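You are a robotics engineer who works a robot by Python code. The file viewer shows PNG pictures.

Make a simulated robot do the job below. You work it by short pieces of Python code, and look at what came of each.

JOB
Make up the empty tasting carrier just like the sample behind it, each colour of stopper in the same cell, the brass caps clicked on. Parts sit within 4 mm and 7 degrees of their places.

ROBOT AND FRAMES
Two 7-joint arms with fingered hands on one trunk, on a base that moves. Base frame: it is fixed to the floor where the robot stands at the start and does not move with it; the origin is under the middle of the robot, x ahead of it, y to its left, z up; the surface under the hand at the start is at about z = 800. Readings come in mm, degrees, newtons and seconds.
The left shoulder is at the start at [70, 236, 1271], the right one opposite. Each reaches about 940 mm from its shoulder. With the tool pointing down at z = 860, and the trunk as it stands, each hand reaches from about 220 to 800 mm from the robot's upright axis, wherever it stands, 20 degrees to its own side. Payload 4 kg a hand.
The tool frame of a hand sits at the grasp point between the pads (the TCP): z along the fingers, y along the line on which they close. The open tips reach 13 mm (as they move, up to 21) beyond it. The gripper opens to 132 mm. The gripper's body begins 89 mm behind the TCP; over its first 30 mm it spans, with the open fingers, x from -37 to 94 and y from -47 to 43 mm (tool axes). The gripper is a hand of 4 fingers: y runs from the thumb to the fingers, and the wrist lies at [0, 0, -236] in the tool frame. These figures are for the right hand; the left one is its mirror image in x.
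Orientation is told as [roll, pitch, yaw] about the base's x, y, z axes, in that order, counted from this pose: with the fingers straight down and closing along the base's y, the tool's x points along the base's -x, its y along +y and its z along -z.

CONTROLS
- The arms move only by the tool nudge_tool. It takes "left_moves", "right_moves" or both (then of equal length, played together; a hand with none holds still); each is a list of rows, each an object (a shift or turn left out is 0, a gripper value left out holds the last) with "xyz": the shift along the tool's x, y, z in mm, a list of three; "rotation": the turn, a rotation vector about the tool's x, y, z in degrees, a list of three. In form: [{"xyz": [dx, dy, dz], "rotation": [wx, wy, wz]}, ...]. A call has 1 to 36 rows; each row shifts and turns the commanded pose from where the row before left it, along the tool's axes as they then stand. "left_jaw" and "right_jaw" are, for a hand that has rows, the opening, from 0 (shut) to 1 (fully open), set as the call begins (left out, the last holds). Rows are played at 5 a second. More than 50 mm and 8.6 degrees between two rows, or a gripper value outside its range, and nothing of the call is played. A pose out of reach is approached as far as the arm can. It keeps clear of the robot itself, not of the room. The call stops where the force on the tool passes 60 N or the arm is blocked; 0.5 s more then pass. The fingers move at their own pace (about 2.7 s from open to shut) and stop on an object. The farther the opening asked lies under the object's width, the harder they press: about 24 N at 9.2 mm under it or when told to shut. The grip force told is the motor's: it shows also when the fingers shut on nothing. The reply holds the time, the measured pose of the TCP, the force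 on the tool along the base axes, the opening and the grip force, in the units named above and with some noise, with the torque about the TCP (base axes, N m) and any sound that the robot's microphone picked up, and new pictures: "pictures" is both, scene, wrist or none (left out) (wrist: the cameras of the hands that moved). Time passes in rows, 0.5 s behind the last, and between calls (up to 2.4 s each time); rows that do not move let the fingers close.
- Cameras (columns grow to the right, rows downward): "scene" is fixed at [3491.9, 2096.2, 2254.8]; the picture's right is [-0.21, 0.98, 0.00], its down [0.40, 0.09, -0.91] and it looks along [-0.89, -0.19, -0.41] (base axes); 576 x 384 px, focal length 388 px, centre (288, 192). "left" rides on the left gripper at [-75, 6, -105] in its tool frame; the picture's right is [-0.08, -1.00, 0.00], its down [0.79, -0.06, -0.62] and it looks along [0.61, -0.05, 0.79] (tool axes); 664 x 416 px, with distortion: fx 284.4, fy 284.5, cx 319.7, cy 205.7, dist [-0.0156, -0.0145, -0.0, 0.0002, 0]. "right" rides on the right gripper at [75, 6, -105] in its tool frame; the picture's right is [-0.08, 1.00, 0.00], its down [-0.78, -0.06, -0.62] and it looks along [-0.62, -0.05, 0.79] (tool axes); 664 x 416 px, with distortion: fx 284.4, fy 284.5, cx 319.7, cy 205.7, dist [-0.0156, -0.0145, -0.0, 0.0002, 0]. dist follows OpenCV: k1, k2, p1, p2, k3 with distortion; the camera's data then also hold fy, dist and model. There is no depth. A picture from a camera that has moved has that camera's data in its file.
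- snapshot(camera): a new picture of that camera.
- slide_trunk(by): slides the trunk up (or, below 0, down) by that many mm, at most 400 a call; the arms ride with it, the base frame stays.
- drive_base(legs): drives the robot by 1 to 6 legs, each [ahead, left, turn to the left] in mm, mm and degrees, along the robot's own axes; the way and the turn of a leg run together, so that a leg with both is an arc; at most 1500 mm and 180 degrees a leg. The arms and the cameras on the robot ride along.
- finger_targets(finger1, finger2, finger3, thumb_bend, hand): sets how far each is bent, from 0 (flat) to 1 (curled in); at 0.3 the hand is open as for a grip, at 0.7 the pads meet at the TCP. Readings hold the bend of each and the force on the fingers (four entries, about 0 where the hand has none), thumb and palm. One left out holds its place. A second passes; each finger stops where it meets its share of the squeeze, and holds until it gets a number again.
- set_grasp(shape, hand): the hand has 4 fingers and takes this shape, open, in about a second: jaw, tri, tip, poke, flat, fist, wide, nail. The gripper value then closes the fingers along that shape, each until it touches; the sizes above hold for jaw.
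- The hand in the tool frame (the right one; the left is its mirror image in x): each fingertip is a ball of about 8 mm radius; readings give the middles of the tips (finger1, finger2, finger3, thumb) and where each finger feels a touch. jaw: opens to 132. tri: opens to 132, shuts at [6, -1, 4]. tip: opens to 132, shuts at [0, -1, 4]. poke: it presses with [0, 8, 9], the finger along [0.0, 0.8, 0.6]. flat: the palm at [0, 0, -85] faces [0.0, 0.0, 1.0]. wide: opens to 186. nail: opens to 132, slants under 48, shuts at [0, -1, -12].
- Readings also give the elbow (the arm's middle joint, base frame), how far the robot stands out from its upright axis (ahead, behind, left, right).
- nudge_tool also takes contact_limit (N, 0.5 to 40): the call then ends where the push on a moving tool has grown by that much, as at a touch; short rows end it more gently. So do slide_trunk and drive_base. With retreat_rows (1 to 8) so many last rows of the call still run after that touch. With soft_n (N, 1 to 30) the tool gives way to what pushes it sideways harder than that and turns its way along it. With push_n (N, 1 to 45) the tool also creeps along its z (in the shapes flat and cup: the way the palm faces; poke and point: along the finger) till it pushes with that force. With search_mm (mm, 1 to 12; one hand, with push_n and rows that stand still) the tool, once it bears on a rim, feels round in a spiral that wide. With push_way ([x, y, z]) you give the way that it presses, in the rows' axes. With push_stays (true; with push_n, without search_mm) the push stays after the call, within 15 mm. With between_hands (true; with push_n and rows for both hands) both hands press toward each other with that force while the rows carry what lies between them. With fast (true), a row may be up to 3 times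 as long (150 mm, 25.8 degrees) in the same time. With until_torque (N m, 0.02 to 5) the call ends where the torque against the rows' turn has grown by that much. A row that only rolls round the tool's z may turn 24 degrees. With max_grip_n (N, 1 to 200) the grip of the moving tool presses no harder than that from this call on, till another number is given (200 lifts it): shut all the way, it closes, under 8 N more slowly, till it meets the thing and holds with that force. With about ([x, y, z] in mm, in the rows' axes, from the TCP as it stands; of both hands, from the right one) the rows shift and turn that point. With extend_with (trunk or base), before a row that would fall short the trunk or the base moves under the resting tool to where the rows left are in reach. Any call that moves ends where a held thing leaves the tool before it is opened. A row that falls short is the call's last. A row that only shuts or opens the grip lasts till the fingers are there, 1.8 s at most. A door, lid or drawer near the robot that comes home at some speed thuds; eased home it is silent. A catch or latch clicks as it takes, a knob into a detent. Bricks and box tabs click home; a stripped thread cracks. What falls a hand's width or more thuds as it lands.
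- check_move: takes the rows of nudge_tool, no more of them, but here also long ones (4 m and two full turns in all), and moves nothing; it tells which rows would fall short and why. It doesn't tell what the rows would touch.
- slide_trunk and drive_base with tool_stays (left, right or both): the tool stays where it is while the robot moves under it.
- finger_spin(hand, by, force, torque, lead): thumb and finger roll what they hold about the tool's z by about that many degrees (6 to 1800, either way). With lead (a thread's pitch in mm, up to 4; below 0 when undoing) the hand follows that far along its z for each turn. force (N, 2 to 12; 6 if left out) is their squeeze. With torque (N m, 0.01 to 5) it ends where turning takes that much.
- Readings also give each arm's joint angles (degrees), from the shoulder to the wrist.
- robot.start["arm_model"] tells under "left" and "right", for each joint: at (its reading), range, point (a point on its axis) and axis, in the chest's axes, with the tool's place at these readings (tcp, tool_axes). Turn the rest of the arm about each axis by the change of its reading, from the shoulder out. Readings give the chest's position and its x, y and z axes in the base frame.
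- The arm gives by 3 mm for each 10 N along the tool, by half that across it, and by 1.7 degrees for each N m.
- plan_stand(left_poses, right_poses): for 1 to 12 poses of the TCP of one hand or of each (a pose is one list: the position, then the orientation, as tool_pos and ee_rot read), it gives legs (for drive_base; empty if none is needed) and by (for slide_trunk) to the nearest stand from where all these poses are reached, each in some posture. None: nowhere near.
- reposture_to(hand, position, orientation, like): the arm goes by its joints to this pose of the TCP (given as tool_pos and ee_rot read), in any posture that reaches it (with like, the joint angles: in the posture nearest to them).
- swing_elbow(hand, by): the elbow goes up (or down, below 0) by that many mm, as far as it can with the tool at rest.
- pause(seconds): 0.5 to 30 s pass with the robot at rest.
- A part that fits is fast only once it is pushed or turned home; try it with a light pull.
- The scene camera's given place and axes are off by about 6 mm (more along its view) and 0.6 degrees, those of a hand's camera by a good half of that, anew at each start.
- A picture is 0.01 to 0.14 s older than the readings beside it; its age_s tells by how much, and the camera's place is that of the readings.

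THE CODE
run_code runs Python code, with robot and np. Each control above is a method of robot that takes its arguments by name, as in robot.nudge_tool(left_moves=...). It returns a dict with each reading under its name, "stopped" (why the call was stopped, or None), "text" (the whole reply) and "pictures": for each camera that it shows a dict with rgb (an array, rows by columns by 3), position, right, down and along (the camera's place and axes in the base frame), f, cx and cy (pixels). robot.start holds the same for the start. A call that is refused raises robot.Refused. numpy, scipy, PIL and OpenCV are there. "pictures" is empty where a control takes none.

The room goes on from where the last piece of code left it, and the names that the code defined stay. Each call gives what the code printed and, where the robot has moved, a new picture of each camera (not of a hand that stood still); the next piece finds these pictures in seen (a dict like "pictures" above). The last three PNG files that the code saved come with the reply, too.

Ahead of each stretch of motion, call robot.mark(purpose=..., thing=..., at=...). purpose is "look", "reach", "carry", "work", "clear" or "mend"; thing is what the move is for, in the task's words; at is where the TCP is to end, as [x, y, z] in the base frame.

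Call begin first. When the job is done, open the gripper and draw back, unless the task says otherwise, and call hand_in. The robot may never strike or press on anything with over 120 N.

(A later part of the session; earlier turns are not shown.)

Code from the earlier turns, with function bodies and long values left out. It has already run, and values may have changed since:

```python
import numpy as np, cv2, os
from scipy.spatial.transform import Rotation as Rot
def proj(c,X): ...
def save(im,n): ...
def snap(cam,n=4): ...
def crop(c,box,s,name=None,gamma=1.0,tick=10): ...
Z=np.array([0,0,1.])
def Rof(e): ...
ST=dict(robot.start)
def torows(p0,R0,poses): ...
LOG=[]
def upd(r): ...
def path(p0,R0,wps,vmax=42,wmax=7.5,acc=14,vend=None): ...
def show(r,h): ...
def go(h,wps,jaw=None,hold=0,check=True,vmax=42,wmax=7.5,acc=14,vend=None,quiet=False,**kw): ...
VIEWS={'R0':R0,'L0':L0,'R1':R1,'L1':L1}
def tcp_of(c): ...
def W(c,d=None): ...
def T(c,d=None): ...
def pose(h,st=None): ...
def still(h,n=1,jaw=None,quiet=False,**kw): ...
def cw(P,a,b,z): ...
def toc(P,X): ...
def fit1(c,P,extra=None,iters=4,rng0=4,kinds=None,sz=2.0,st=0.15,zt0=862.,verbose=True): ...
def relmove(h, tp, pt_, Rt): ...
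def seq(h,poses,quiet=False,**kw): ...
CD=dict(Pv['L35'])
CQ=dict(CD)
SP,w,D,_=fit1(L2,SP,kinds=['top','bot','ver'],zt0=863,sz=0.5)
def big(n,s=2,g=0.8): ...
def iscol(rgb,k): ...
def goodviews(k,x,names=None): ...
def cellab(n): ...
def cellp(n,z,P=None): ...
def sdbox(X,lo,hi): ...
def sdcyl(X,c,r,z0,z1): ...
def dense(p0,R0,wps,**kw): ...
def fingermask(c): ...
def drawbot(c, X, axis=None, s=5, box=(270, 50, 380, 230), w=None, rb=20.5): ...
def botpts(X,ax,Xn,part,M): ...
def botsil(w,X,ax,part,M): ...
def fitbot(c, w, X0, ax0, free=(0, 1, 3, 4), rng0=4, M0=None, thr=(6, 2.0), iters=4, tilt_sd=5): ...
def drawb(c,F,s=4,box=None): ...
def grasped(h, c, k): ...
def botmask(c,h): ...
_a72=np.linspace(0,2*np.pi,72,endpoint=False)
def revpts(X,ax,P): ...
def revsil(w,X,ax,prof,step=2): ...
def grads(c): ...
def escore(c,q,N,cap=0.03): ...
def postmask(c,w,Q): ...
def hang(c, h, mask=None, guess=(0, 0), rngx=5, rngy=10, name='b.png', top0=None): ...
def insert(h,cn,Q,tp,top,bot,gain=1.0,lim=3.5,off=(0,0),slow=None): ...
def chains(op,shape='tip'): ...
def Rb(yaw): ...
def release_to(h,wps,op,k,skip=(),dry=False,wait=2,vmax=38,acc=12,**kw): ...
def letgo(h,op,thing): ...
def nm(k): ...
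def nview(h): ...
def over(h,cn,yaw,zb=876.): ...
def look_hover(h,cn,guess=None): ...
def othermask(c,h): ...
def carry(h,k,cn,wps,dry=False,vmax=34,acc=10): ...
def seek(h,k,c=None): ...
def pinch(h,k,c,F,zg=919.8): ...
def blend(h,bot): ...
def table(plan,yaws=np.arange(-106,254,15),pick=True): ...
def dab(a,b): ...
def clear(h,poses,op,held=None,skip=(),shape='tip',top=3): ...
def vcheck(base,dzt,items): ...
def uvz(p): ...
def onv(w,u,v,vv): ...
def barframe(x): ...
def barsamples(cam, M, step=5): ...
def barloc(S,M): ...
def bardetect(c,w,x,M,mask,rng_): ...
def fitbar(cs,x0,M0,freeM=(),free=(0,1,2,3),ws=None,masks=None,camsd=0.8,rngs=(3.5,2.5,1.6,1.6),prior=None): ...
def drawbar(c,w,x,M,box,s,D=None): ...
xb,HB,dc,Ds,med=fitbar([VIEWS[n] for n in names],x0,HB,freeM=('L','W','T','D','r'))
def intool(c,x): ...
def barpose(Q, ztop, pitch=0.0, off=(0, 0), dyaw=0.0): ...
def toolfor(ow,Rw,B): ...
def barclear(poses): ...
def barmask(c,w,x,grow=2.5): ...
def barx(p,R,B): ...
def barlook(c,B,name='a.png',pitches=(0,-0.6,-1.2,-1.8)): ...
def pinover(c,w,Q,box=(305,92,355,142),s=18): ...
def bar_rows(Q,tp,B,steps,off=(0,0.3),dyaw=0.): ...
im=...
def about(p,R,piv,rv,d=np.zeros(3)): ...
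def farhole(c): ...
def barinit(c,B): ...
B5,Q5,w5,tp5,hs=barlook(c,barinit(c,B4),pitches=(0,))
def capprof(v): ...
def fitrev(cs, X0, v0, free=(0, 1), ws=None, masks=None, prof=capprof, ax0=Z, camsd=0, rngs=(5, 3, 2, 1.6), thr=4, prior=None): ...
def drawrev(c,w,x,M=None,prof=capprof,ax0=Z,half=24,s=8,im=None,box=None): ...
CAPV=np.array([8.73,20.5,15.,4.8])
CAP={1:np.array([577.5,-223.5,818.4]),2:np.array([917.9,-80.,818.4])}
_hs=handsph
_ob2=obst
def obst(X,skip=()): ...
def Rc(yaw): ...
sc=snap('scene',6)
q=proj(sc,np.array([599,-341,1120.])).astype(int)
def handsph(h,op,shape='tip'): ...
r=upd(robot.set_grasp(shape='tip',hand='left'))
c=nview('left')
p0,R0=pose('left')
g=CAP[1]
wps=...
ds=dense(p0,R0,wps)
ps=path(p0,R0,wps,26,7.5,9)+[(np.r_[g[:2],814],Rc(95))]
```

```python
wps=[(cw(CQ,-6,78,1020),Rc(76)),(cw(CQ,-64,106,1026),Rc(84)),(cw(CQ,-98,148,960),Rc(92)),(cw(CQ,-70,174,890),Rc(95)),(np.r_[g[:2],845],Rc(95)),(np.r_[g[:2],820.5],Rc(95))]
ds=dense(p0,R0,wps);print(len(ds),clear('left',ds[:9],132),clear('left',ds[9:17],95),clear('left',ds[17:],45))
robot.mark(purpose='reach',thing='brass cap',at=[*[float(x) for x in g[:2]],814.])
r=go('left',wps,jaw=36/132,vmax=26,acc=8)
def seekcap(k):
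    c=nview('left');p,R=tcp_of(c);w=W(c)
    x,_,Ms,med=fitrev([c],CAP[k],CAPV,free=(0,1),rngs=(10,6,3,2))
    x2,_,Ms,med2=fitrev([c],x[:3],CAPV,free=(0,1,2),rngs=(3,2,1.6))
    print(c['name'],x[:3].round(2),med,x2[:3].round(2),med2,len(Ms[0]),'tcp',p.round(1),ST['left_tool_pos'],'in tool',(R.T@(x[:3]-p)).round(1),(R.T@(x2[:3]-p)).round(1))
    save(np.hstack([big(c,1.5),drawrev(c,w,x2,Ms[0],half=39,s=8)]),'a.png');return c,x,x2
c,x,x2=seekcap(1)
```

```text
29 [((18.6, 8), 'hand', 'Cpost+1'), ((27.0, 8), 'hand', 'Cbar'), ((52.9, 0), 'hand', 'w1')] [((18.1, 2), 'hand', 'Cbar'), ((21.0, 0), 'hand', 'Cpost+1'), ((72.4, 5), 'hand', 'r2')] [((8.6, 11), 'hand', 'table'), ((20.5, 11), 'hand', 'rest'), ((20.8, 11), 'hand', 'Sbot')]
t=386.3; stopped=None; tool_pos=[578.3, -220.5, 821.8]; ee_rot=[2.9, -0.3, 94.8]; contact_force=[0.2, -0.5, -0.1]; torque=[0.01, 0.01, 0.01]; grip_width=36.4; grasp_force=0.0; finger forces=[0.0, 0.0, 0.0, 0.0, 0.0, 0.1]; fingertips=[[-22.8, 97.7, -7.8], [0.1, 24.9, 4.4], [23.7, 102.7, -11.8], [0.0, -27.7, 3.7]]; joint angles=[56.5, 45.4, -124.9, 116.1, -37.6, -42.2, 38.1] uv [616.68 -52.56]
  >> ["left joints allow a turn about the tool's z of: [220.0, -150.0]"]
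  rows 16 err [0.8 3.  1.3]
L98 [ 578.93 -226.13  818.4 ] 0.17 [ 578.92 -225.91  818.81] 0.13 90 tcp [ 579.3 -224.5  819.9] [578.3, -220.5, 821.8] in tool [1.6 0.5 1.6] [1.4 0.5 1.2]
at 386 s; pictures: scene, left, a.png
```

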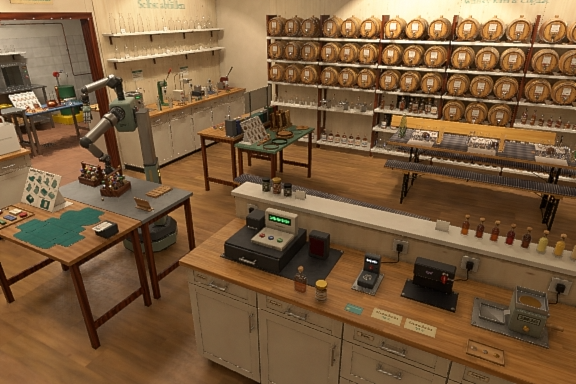

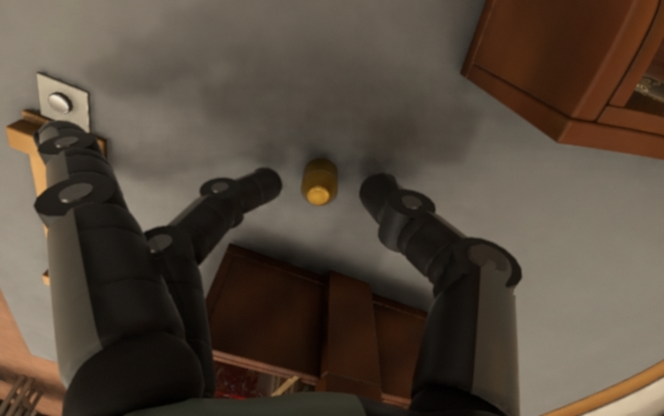

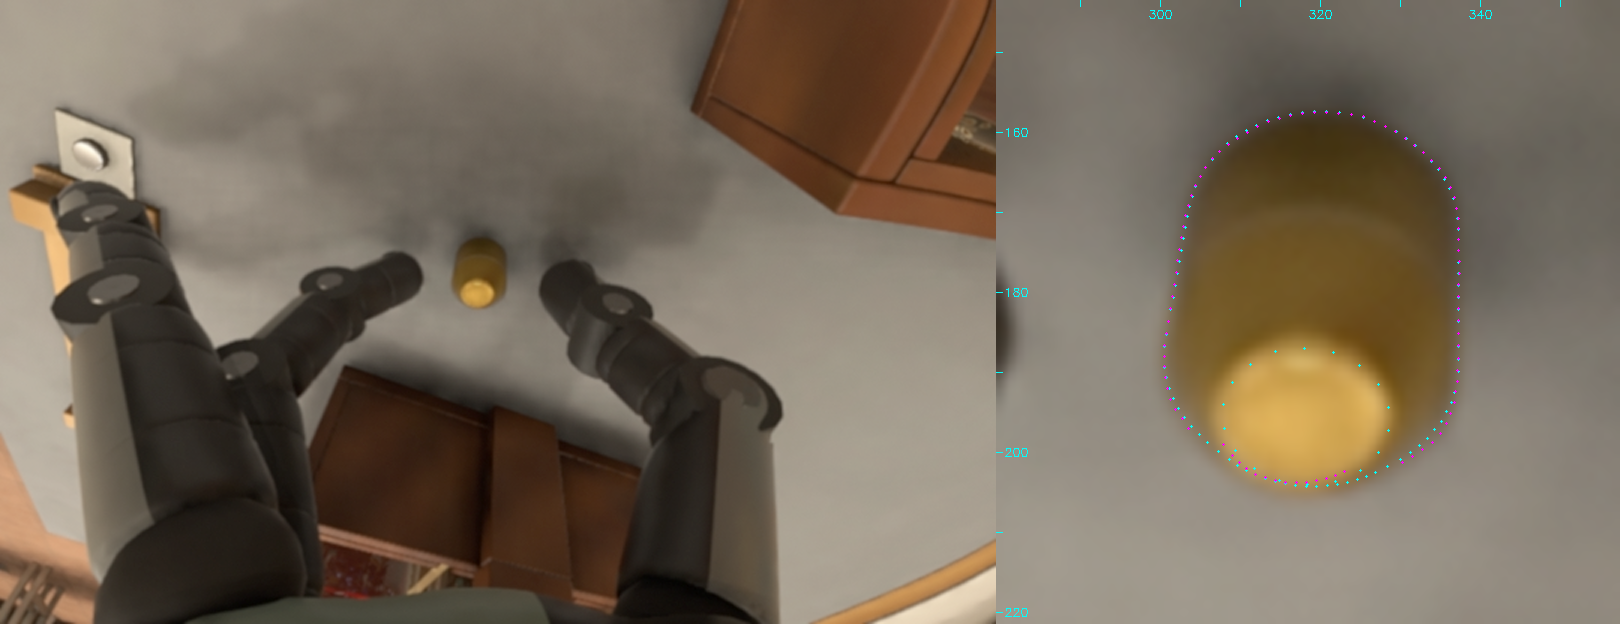

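```python
CAPH={}
def pinchcap(c,x,x2,hgt=11.0):
    p,R=tcp_of(c);top=(x[:3]+x2[:3])/2;top=top-[0,0,(ST['left_tool_pos'][2]-p[2])/4]
    gpt=top-[0,0,CAPV[1]-hgt];pe=gpt-R@np.array([0,-1.0,4.1]);d=pe-p;print('shift',(R.T@d).round(1))
    r=seq('left',[(p+d*[1,1,.55],R),(pe,R)],contact_limit=4,quiet=True);assert r['stopped'] is None,r['text']
    r=still('left',3,jaw=0.0,max_grip_n=12);print(r.get('left_touch'))
    CAPH.update(top=R.T@(top-pe),ax=R.T@Z);print(CAPH);return r
def capintool(c,show_=True):
    ct=T(c);m=fingermask(c)
    x,_,Ms,med=fitrev([c],CAPH['top'],CAPV,free=(0,1,2,3,4),ws=[ct],masks=[m],ax0=CAPH['ax'],rngs=(4,3,2,1.6),prior=(np.r_[CAPH['top'],0,0],np.array([2,2,0.7,0.03,0.03])))
    ax=CAPH['ax']+np.r_[x[3],x[4],0];ax/=np.linalg.norm(ax);bot=x[:3]-ax*CAPV[1]
    print('cap top',x[:3].round(2),'bottom',bot.round(2),'axis',ax.round(3),len(Ms[0]),med)
    return x[:3],bot,drawrev(c,ct,x,Ms[0],ax0=CAPH['ax'],box=(285,125,360,220),s=8)
r=pinchcap(c,x,x2)
c=nview('left');top,bot,im=capintool(c);save(im,'a.png')
```

```text
shift [1.5 1.  7.2]
Traceback (most recent call last):
  File "code164", line 14, in <module>
    r=pinchcap(c,x,x2)
  File "code164", line 5, in pinchcap
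    r=seq('left',[(p+d*[1,1,.55],R),(pe,R)],contact_limit=4,quiet=True);assert r['stopped'] is None,r['text']
                                                                               ^^^^^^^^^^^^^^^^^^^^
AssertionError: t: 387.5
left_tool_pos: [577.9, -224.4, 816.2]
left_ee_rot: [2.8, -0.2, 94.8]
left_contact_force: [-0.4, -0.1, 0.8]
left_torque: [-0.01, -0.08, -0.03]
left_grip_width: 36.3
left_grasp_force: 0.1
left_shape: tip
left_bend: [0.05, 0.6, 0.0, 0.59]
left_finger forces: [0.0, 0.0, 0.0, 0.0, 1.7, 0.0]
left_fingertips: [[-22.6, 97.0, -8.1], [0.1, 24.9, 4.4], [23.7, 102.7, -11.8], [0.0, -27.7, 3.7]]
left_touch: [-, -, -, [1.2, -31.4, 15.1]]
left_joint angles: [55.9, 44.7, -124.7, 115.0, -37.2, -42.0, 37.9]
left_elbow: [843.9, -176.3, 1284.5]
right_tool_pos: [115.8, -702.0, 1266.6]
right_ee_rot: [0.2, 0.2, -67.6]
right_contact_force: [-0.4, 0.3, -1.0]
right_torque: [0.0, -0.02, -0.03]
right_grip_width: 131.7
right_grasp_force: 0.1
right_shape: jaw
right_bend: [0.3, 0.3, 0.3, 0.3]
right_finger forces: [0.0, 0.0, 0.1, 0.1, 0.0, 0.0]
right_fingertips: [[22.9, 74.5, 5.0], [-0.1, 74.7, 4.9], [-22.7, 74.5, 4.5], [-0.1, -74.8, 3.7]]
right_joint angles: [-27.3, 133.1, 21.0, 105.9, -65.2, 32.0, 41.6]
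right_elbow: [-56.4, -465.8, 1656.5]
left joints allow a turn about the tool's z of: [220.0, -150.0]
trunk travel left (down, up): [-929.0, 11.0]
robot x, y, heading: [305.3, -94.2, -67.7]
stands out: [544.0, 288.0, 541.0, 566.0]
chest position: [308.5, -96.8, 1448.1]
chest axes: [[0.3803, -0.9248, -0.0027], [0.9248, 0.3803, 0.0005], [0.0006, -0.0026, 1.0]]
stopped in row 2 (left hand): the force on the tool changed by as much as was asked; the commanded pose now lies on the row's line, as far along as the tool got
at 388 s; pictures: scene, left
```

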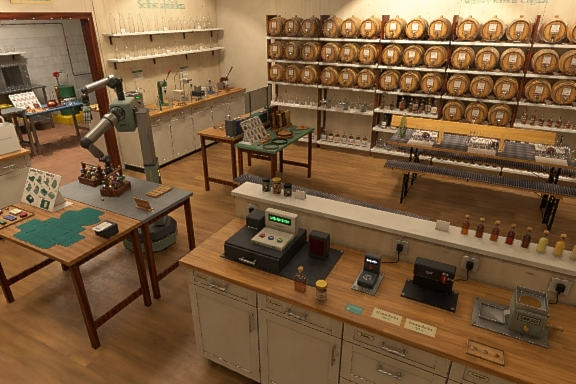

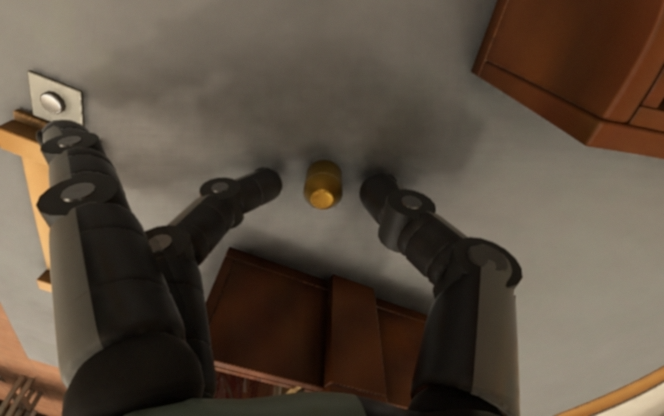

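```python
c,x,x2=seekcap(1);p,R=tcp_of(c);t=R.T@(x2[:3]-p)
assert abs(t[0])<1.2 and abs(t[1]+0.7)<1.5,t
CAPH.update(top=t,ax=R.T@Z)
r=still('left',3,jaw=0.0,max_grip_n=12);print(r.get('left_touch'))
c=nview('left');top,bot,im=capintool(c);save(im,'b.png')
```

```text
L99 [ 579.21 -224.15  818.4 ] 0.35 [ 579.08 -222.89  820.36] 0.09 100 tcp [ 578.1 -224.7  814. ] [577.9, -224.4, 816.2] in tool [-0.5 -1.  -4.4] [-1.8 -0.9 -6.4]
Traceback (most recent call last):
  File "code165", line 2, in <module>
    assert abs(t[0])<1.2 and abs(t[1]+0.7)<1.5,t
           ^^^^^^^^^^^^^^^^^^^^^^^^^^^^^^^^^^^
AssertionError: [-1.78 -0.85 -6.38]
at 388 s; pictures: a.png
```

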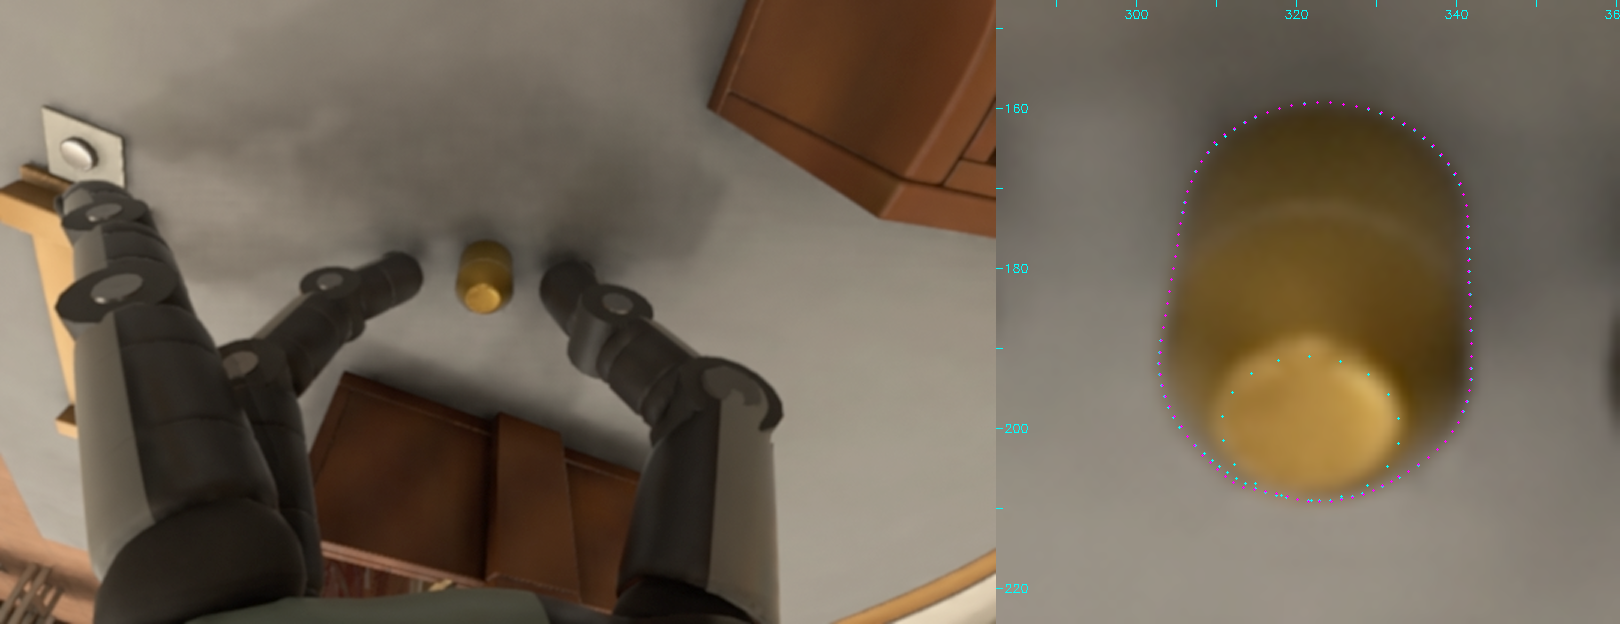

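```python
t=np.array([-0.35,-1.0,-4.2]);CAPH.update(top=t,ax=R.T@Z)
r=still('left',3,jaw=0.0,max_grip_n=12);print(r.get('left_touch'))
c=nview('left')
def capintool(c):
    ct=T(c);m=fingermask(c)
    x,_,Ms,med=fitrev([c],CAPH['top'],CAPV,free=(0,1,2,3,4),ws=[ct],masks=[m],ax0=CAPH['ax'],rngs=(4,3,2,1.6),prior=(np.r_[CAPH['top'],0,0],np.array([2,2,0.3,0.03,0.03])))
    ax=CAPH['ax']+np.r_[x[3],x[4],0];ax/=np.linalg.norm(ax);bot=x[:3]-ax*CAPV[1]
    print('cap top',x[:3].round(2),'bottom',bot.round(2),'axis',ax.round(3),len(Ms[0]),med)
    return x[:3],bot,drawrev(c,ct,x,Ms[0],ax0=CAPH['ax'],box=(285,125,360,220),s=8)
top,bot,im=capintool(c);save(im,'b.png')
```

```text
t=389.8; stopped=None; tool_pos=[578.0, -224.3, 815.9]; ee_rot=[2.9, -0.2, 94.8]; contact_force=[0.0, 0.5, -0.6]; torque=[0.0, 0.02, 0.0]; grip_width=14.9; grasp_force=5.2; finger forces=[0.0, 4.6, 0.0, 0.0, 4.7, 0.0]; fingertips=[[-22.7, 83.3, 1.6], [-0.4, 14.6, 5.4], [22.7, 88.3, -1.0], [0.2, -16.0, 3.8]]; joint angles=[55.9, 44.7, -124.7, 114.9, -37.0, -41.9, 37.7] uv [617.43 -56.29]
  >> ["left joints allow a turn about the tool's z of: [220.0, -150.0]"]
[None, [-0.8, 9.0, 3.9], None, [-0.9, -7.8, 3.6]]
cap top [-0.12  0.04 -4.24] bottom [-1.01 -0.01 16.24] axis [ 0.04  0.   -1.  ] 50 0.1
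at 390 s; pictures: scene, left, b.png
```

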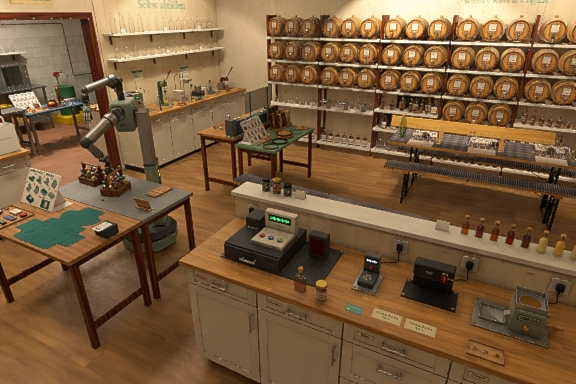

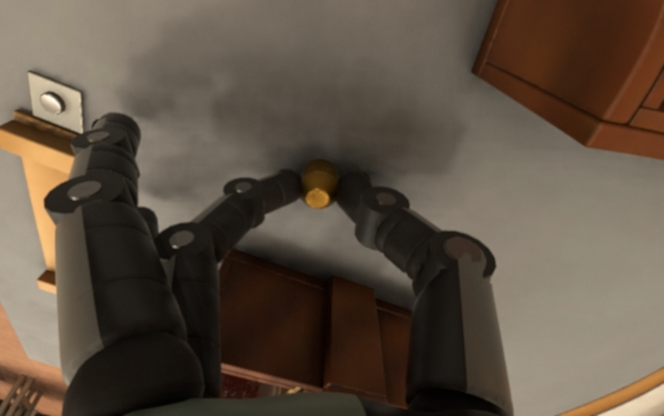

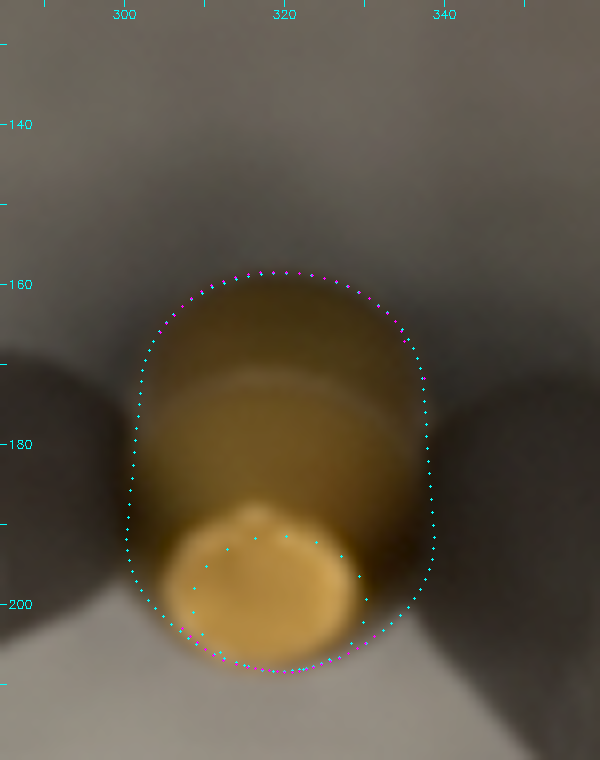

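```python
CAPH.update(top=np.array([-0.7,1.0,-4.2]))
p0,R0=pose('left');Re=Rc(80);bt=CAPH['top']-CAPH['ax']*CAPV[1];pe=cw(CQ,-0.3,110.3,1007.5)-Re@bt
wps=[(p0+[0,0,25],R0),(cw(CQ,-66,172,890),Rc(95)),(cw(CQ,-92,142,965),Rc(90)),(cw(CQ,-62,112,1022),Rc(84)),(pe+dab(-18,-2)+[0,0,5],Re),(pe,Re)]
ds=dense(p0,R0,wps);print(clear('left',ds,18,skip=('table',),top=5))
ps=[(p0,R0)]*2+path(p0,R0,wps,26,7.5,8);rows=torows(p0,R0,ps+[ps[-1]]);ck=robot.check_move(left_moves=rows)['text'];print(ck[:60]);assert 'every row is in reach' in ck
robot.mark(purpose='carry',thing='brass cap',at=[float(pe[0]),float(pe[1]),998.])
r=upd(robot.nudge_tool(left_moves=rows));show(r,'left');print(r.get('left_touch'))
c=nview('left');save(big(c),'a.png');save(crop(c,(270,60,375,220),7,None,0.6),'b.png');print(c['name'])
```

```text
[((19.2, 3), 'hand', 'Cbar'), ((19.6, 0), 'hand', 'Sbot'), ((21.2, 25), 'hand', 'Cpost+1'), ((22.9, 0), 'hand', 'Cbox'), ((25.1, 0), 'hand', 'rest')]
every row is in reach
left fingertips at the last pose, as n
t=393.4; stopped=None; tool_pos=[609.2, -306.6, 1025.6]; ee_rot=[2.5, -0.2, 80.5]; contact_force=[-0.4, -0.9, 0.2]; torque=[0.05, 0.04, -0.03]; grip_width=15.2; grasp_force=5.0; finger forces=[0.0, 4.4, 0.0, 0.0, 4.5, 0.0]; fingertips=[[-23.2, 79.9, 2.8], [-0.4, 14.6, 5.4], [23.5, 86.0, 1.2], [0.2, -15.8, 2.8]]; joint angles=[87.2, 48.7, -114.1, 137.0, -70.7, -18.7, 53.0] uv [ 670.11 -126.8 ]
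  >> ["left joints allow a turn about the tool's z of: [220.0, -120.0]"]
[None, [-0.8, 10.0, 4.0], None, [-1.0, -7.7, 4.0]]
L101
at 393 s; pictures: scene, left, a.png, b.png
```

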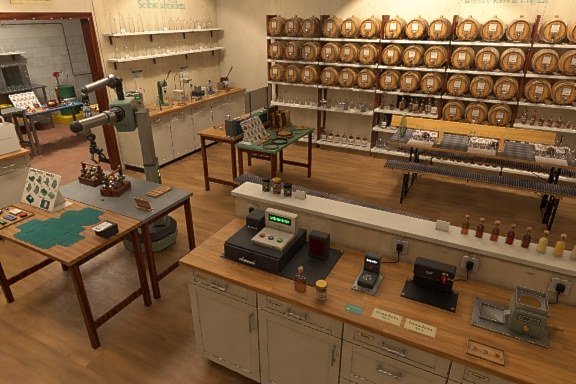

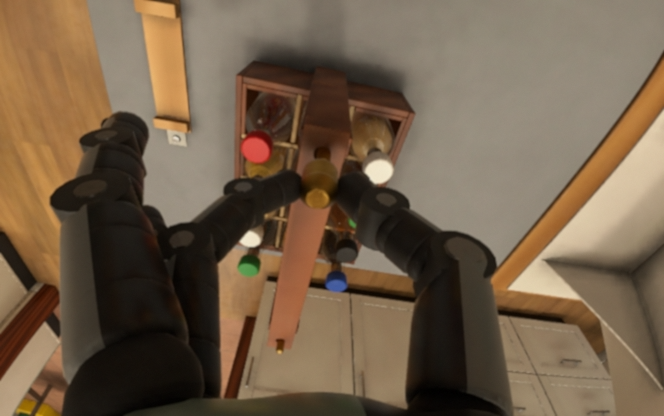

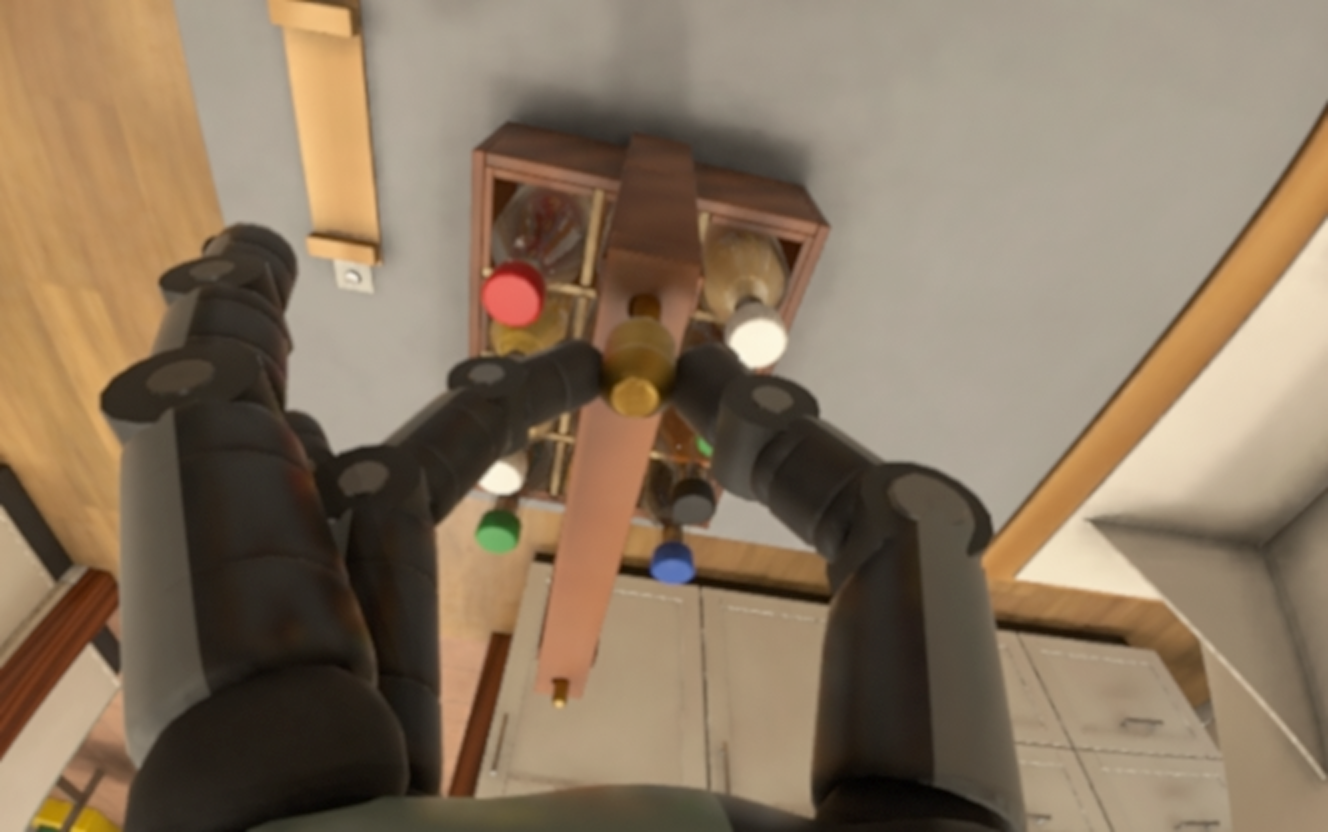

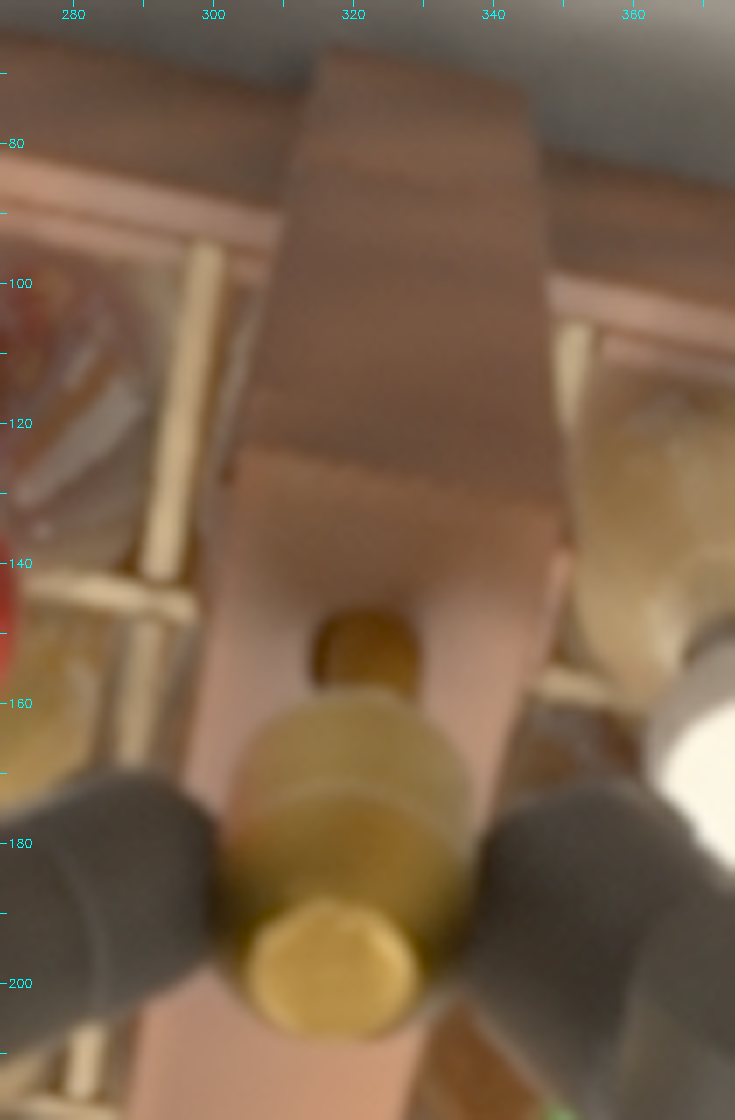

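```python
def capmask(c):
    ct=T(c);m=np.zeros(c['rgb'].shape[:2],np.uint8)
    q=proj(ct,revpts(CAPH['top'],CAPH['ax'],np.array([(10*np.cos(a),10*np.sin(a),d) for a in _a72 for d in(0,21)])));cv2.fillConvexPoly(m,cv2.convexHull(q.astype(np.int32)),1);return m
def pinlook(c,s,box=(290,125,350,215),sc_=12,extra=None):
    xbar=np.r_[cw(CQ,-0.6,-0.5,981.8),CQ['yaw']+90,0,0]
    Q,w,D,tp=fit1(c,CQ,zt0=CD['zt'],extra=barmask(c,W(c),xbar,4)|othermask(c,'left')|capmask(c))
    xbar[:3]=cw(Q,-0.6,-0.5,Q['zp']+12.3);xbar[3]=Q['yaw']+90
    x,_,_,Ds,med=fitbar([c],xbar,HB,free=(0,1,2,3),ws=[w],masks=[fingermask(c)|capmask(c)],camsd=0,prior=(xbar,np.array([2,2,0.7,1,1,1])))
    o,Rm=barframe(x);print('bar top',x[2].round(2),'post top',round(Q['zp'],2),'hole',toc(Q,o+Rm@[s*110.26,0,0]).round(2),len(Ds[0][0]),med)
    im=crop(c,box,sc_,None,0.6);a=np.linspace(0,2*np.pi,40)
    for rr,z,col in((3.9,x[2],(0,255,0)),(3.9,Q['zp']+23,(255,255,0))):
        for e in proj(w,cw(Q,rr*np.cos(a),s*110.3+rr*np.sin(a),z+0*a)): cv2.circle(im,tuple(((e-box[:2]+.5)*sc_).astype(int).tolist()),1,col,-1)
    for e in proj(w,o+np.c_[s*110.26+4.82*np.cos(a),4.82*np.sin(a),0*a]@Rm.T): cv2.circle(im,tuple(((e-box[:2]+.5)*sc_).astype(int).tolist()),1,(255,0,255),-1)
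    return Q,w,tp,x,im
def drawcap(im,c,top,bot,box=(290,125,350,215),sc_=12):
    ct=T(c);ax=top-bot
    for d,rr in((0,5.3),(5.5,8.73),(20.5,8.73)):
        for e in proj(ct,revpts(top,ax,np.c_[rr*np.cos(_a72[::2]),rr*np.sin(_a72[::2]),d+0*_a72[::2]])): cv2.circle(im,tuple(((e-box[:2]+.5)*sc_).astype(int).tolist()),1,(0,255,255),-1)
    return im
Q,w,tp,xbar,im=pinlook(c,1)
top=np.array([-0.7,1.0,-4.2]);bot=np.array([-1.0,-0.5,16.25])
ref=drawcap(crop(VIEWS['L99'],(290,125,350,215),12,None,0.6),VIEWS['L99'],np.array([-0.35,-1,-4.2]),np.array([-0.3,-2.0,16.3]))
save(np.hstack([drawcap(im,c,top,bot),ref]),'a.png')
print(toc(Q,tp[0]+tp[1]@top),toc(Q,tp[0]+tp[1]@bot))
```

```text
carrier [ 578.78 -413.86  -16.43] zt 863.51 tilt [ 0.03 -0.02] n 196 rms 0.29
bar top 983.43 post top 969.87 hole [ -1.   110.09 983.43] 97 0.22
[  -1.44  111.9  1029.66] [  -0.92  112.36 1009.17]
at 393 s; pictures: a.png
```

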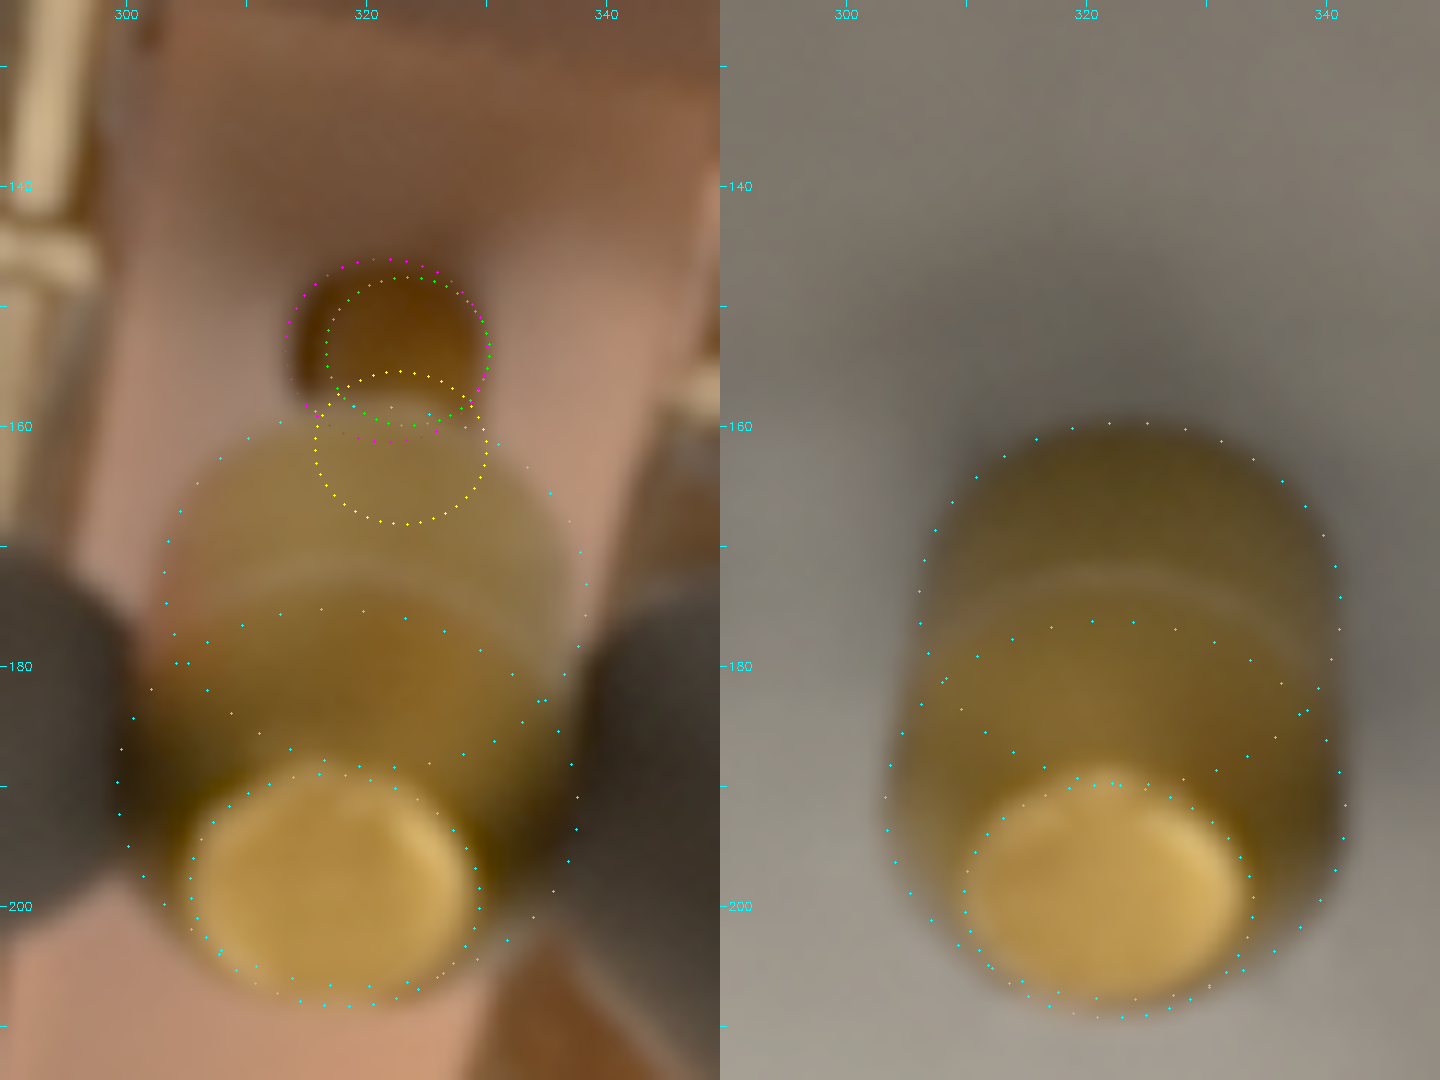

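```python
def capdown(Q,tp,top,bot,s,off,zseat,lim=6,gain=0.7):
    p,R=tp;ax=R@(top-bot);ax/=np.linalg.norm(ax);Rt=Rot.from_rotvec(np.cross(ax,Z)*gain).as_matrix()@R
    z0=(p+R@bot)[2];zt=Q['zp']+24.5
    zs=[z0-(z0-zt-3)*0.4,zt+3]+list(np.arange(zt+1,zseat-2.1,-2.))
    ps=[relmove('left',tp,cw(Q,off[0],s*110.3+off[1],z)-Rt@bot,Rt) for z in zs];zend=relmove('left',tp,cw(Q,off[0],s*110.3+off[1],zseat)-Rt@bot,Rt)[0][2]
    r=seq('left',ps,contact_limit=lim);print('rows',len(ps),'above the seat',round(r['left_tool_pos'][2]-zend,1),r.get('left_touch'));print([l for l in r['text'].split('\n') if 'sound' in l.lower() or 'click' in l.lower()])
    return r
bot=np.array([-1.0,-0.2,16.25])
r=capdown(Q,tp,top,bot,1,(-0.25,0),982.6)
c=nview('left');Q2,w2,tp2,xbar,im=pinlook(c,1);save(drawcap(im,c,top,bot),'a.png');print(toc(Q2,tp2[0]+tp2[1]@top),toc(Q2,tp2[0]+tp2[1]@bot))
```

```text
t=396.0; stopped=None; tool_pos=[608.9, -307.4, 1000.1]; ee_rot=[2.9, 0.8, 80.4]; contact_force=[1.2, 1.5, 3.9]; torque=[0.0, -0.03, 0.02]; grip_width=15.4; grasp_force=9.1; finger forces=[0.0, 5.0, 0.0, 0.1, 5.6, 0.1]; fingertips=[[-23.2, 79.9, 2.8], [-0.2, 14.7, 4.1], [23.5, 86.0, 1.2], [0.2, -15.8, 2.8]]; joint angles=[83.1, 49.1, -115.2, 133.7, -67.1, -22.7, 48.2] uv [ 670.04 -127.66]
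  >> ["left joints allow a turn about the tool's z of: [220.0, -120.0]"]
rows 10 above the seat 1.2 [None, [-0.7, 8.8, 4.1], None, [-0.9, -9.9, 3.1]]
[]
carrier [ 578.73 -414.15  -16.35] zt 862.64 tilt [0.02 0.01] n 185 rms 0.21
bar top 982.4 post top 969.01 hole [ -1.14 109.87 982.4 ] 97 0.23
[  -0.49  109.74 1002.07] [ -0.36 109.81 981.58]
at 396 s; pictures: scene, left, a.png
```

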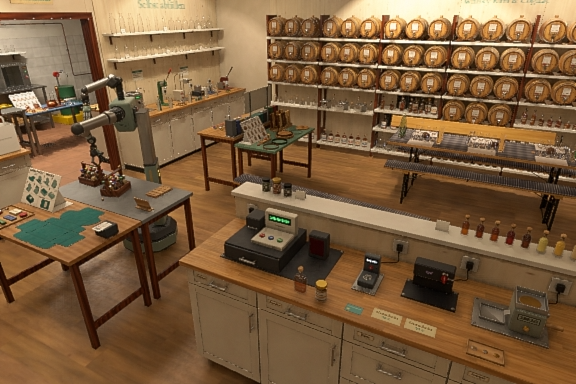

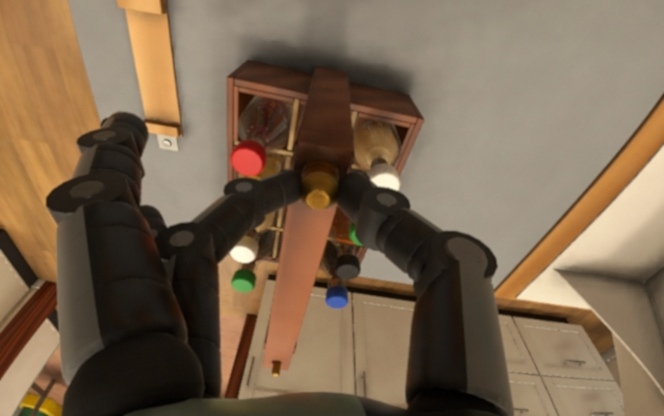

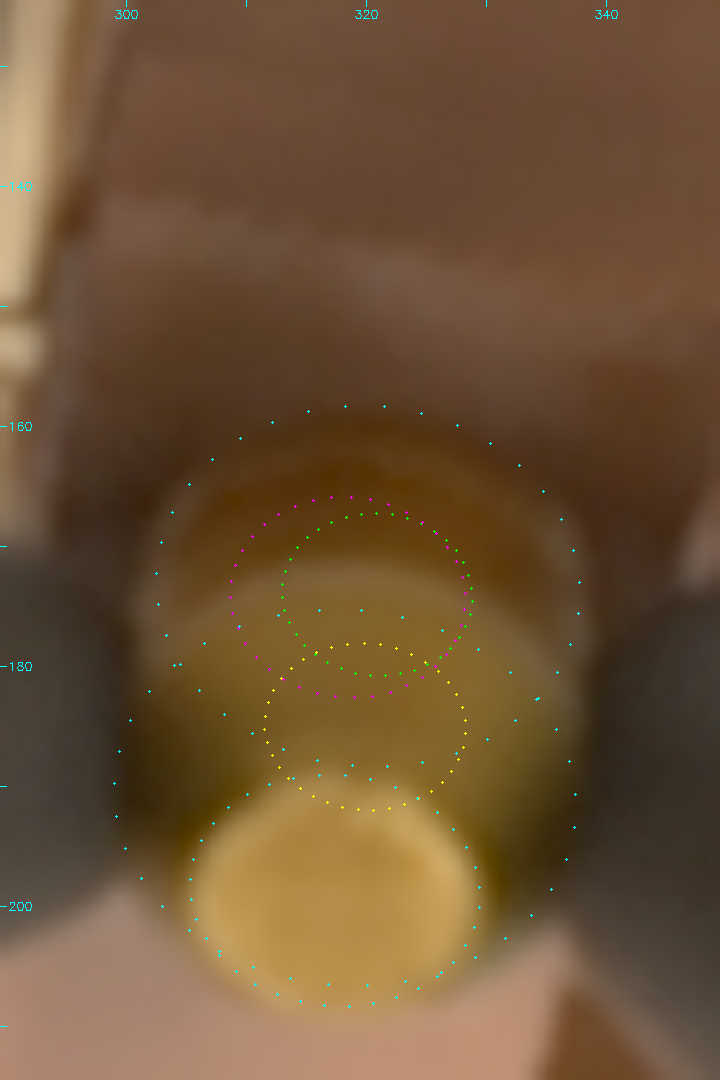

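```python
robot.mark(purpose='work',thing='brass cap',at=[609.,-307.4,996.])
p0,R0=pose('left')
r=seq('left',[(p0-[0,0,d],R0) for d in(1,2,3,4,5)],contact_limit=14,max_grip_n=25)
print(r.get('left_touch'));print([k for k in r if 'sound' in k],[l for l in r['text'].split('\n') if 'sound' in l.lower() or 'click' in l.lower()])
c=nview('left');Q2,w2,tp2,xbar,im=pinlook(c,1);save(drawcap(im,c,top,bot),'a.png');print(toc(Q2,tp2[0]+tp2[1]@top),toc(Q2,tp2[0]+tp2[1]@bot))
```

```text
t=397.2; stopped=None; tool_pos=[609.0, -310.9, 997.8]; ee_rot=[3.0, 0.9, 80.4]; contact_force=[-0.2, -1.4, 9.8]; torque=[0.04, 0.05, -0.04]; grip_width=15.5; grasp_force=23.8; finger forces=[0.1, 24.9, 0.0, 0.0, 21.3, 0.0]; fingertips=[[-23.2, 76.9, 3.5], [-0.7, 11.8, 3.0], [22.9, 85.4, 1.5], [-0.4, -13.9, 2.3]]; joint angles=[82.7, 49.1, -115.2, 133.2, -66.7, -23.0, 47.6] uv [ 671.1  -130.99]
  >> ["left joints allow a turn about the tool's z of: [220.0, -120.0]"]
[None, [-1.1, 8.9, 5.1], None, [-1.6, -8.1, 2.5]]
[] []
carrier [ 578.18 -413.12  -16.43] zt 862.9 tilt [ 0.04 -0.01] n 189 rms 0.22
bar top 982.58 post top 969.26 hole [ -0.99 108.91 982.58] 97 0.17
[ -0.55 108.19 999.62] [ -0.44 108.2  979.13]
at 397 s; pictures: scene, a.png
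```

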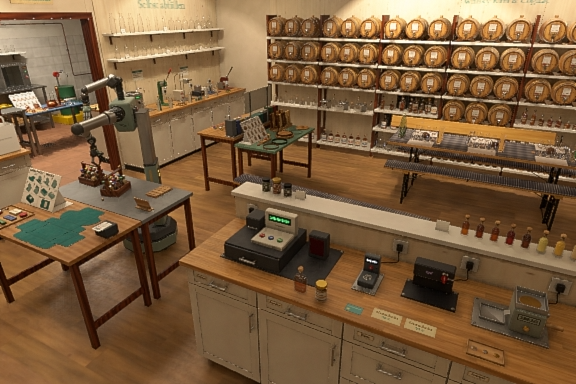

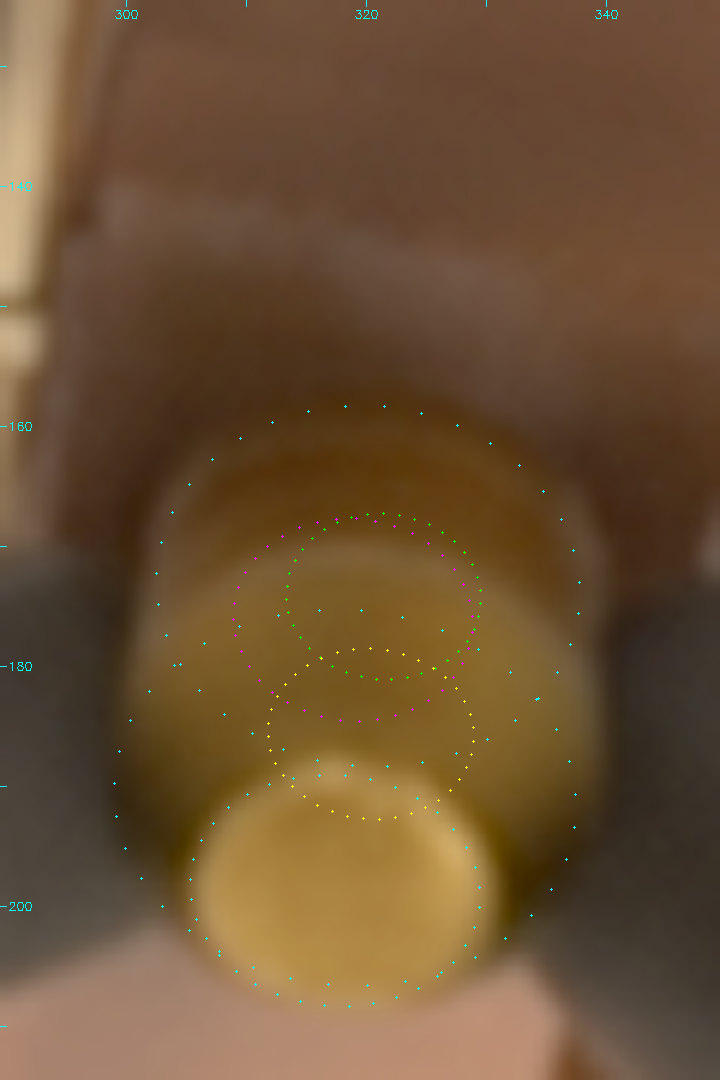

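```python
ks=set()
for e in LOG: ks|=set(e.keys())
print([k for k in ks if not k.startswith(('left_','right_'))])
print(set(l[:80] for e in LOG for l in e.get('text','').split('\n') if not l.startswith(('left','right','t:','trunk','robot x','stands','chest','stopped'))))
# the sample's near cap and bar
X=cw(SP,0,110.3,1002.5);ns=[n for n in('L0','L2','L64','L66','L68','L78','L71','L82','L73','L75') ]
for n in ns: print(n,proj(W(VIEWS[n]),X).round(0),end='; ')
cs=[VIEWS[n] for n in('L0','L2')]
xs,dc,Ms,med=fitrev(cs,X,CAPV,free=(0,1,2),camsd=0.6,rngs=(6,4,2,1.6));print(xs[:3].round(2),toc(SP,xs[:3]),[len(M) for M in Ms],med)
xsb=np.r_[cw(SP,0,0,981.5),SP['yaw']+90,0,0]
xsb,_,dcb,Ds,med=fitbar(cs,xsb,dict(HB,r=0.01),free=(0,1,2,3),camsd=0.6,rngs=(5,3,2,1.6));print(xsb.round(2),med)
save(np.hstack([drawrev(cc,W(cc),np.r_[xs[:3]-d,xs[3:]],M,half=36,s=8) for cc,d,M in zip(cs,dc,Ms)]),'a.png')
```

```text
['stopped', 'stopped in row 21 (left hand)', 'stands out', 'chest position', 't', 'stopped in row 15 (left hand)', 'stopped in row 10 (left hand)', 'stopped in row 18 (left hand)', 'text', "left joints allow a turn about the tool's z of", 'stopped in row 9 (left hand)', 'stopped in row 22 (left hand)', 'chest axes', 'trunk travel left (down, up)', 'robot x, y, heading', 'stopped in row 2 (left hand)', 'stopped in row 20 (left hand)', 'stopped in row 19 (left hand)']
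set()
L0 [559.  94.]; L2 [295. 349.]; L64 [623. 448.]; L66 [512. 495.]; L68 [617. 480.]; L78 [193. 409.]; L71 [-570.   46.]; L82 [202. 391.]; L73 [101. 390.]; L75 [ 77. 372.]; [ 620.26  -79.71 1007.21] [   4.81  108.29 1007.21] [98, 91] 0.18
[729.4  -79.6  981.62 182.84   0.     0.  ] 0.18
at 397 s; pictures: a.png
```

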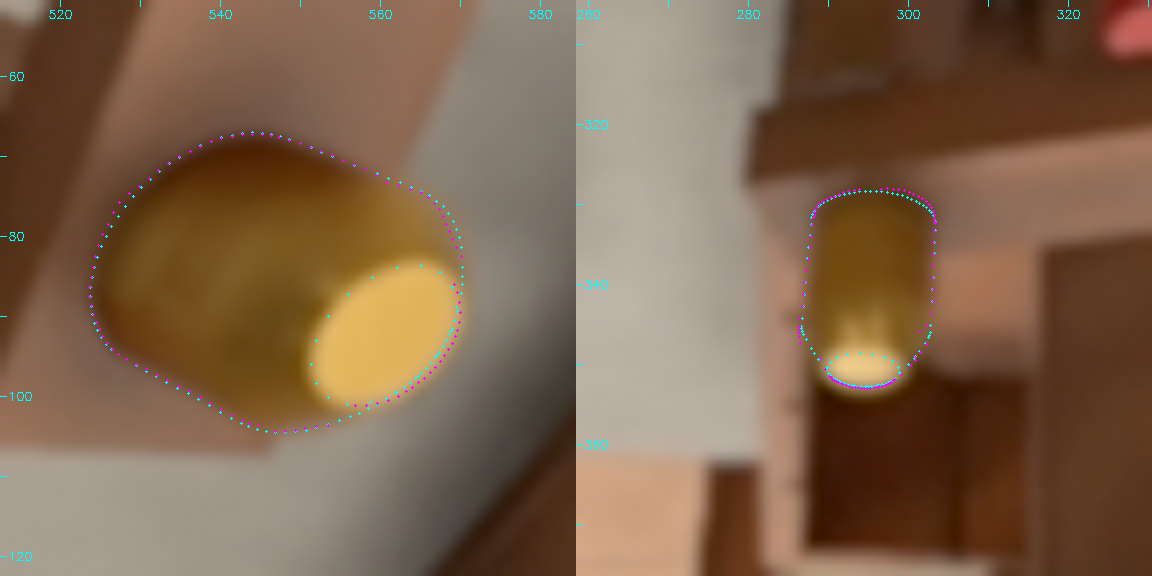

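```python
p0,R0=pose('left')
r=seq('left',[(p0-[0,0,d]+dab(0,0.12*d),R0) for d in(1,2,3,4,5,6,7)],contact_limit=16)
print(r.get('left_touch'));print(r['text'][-400:])
c=nview('left');Q2,w2,tp2,xbar,im=pinlook(c,1);save(drawcap(im,c,top,bot),'a.png');print(toc(Q2,tp2[0]+tp2[1]@top),toc(Q2,tp2[0]+tp2[1]@bot))
```

```text
t=399.4; stopped=stopped in row 7 (left hand): the force on the tool changed by as much as was asked; the commanded pose now lies on the row's line, as far along as the tool got; tool_pos=[608.8, -311.4, 996.0]; ee_rot=[3.0, 1.1, 80.3]; contact_force=[0.4, -4.2, 2.4]; torque=[0.02, 0.02, -0.02]; grip_width=15.0; grasp_force=23.8; finger forces=[0.0, 22.9, 0.1, 0.0, 20.8, 0.0]; fingertips=[[-23.2, 76.9, 3.5], [-0.3, 11.0, 3.0], [22.8, 85.9, 0.7], [-0.3, -12.7, 2.8]]; joint angles=[82.5, 49.1, -114.9, 133.2, -66.7, -23.1, 47.4] uv [ 671.05 -131.53]
  >> ["left joints allow a turn about the tool's z of: [220.0, -120.0]", "stopped in row 7 (left hand): the force on the tool changed by as much as was asked; the commanded pose now lies on the row's line, as far along as the tool got"]
[None, [-2.8, 7.1, 3.7], None, [-1.7, -7.4, 2.1]]
down, up): [-930.0, 10.0]
robot x, y, heading: [305.3, -94.2, -67.7]
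stands out: [545.0, 288.0, 555.0, 567.0]
chest position: [310.4, -98.4, 1449.6]
chest axes: [[0.3803, -0.9249, -0.0036], [0.9249, 0.3803, 0.0009], [0.0006, -0.0037, 1.0]]
stopped in row 7 (left hand): the force on the tool changed by as much as was asked; the commanded pose now lies on the row's line, as far along as the tool got
carrier [ 577.67 -411.79  -16.45] zt 862.85 tilt [ 0.07 -0.01] n 198 rms 0.2
bar top 983.02 post top 969.22 hole [ -1.07 110.33 983.02] 93 0.21
[ -0.05 106.11 999.22] [  0.04 106.05 978.73]
at 399 s; pictures: scene, a.png
```

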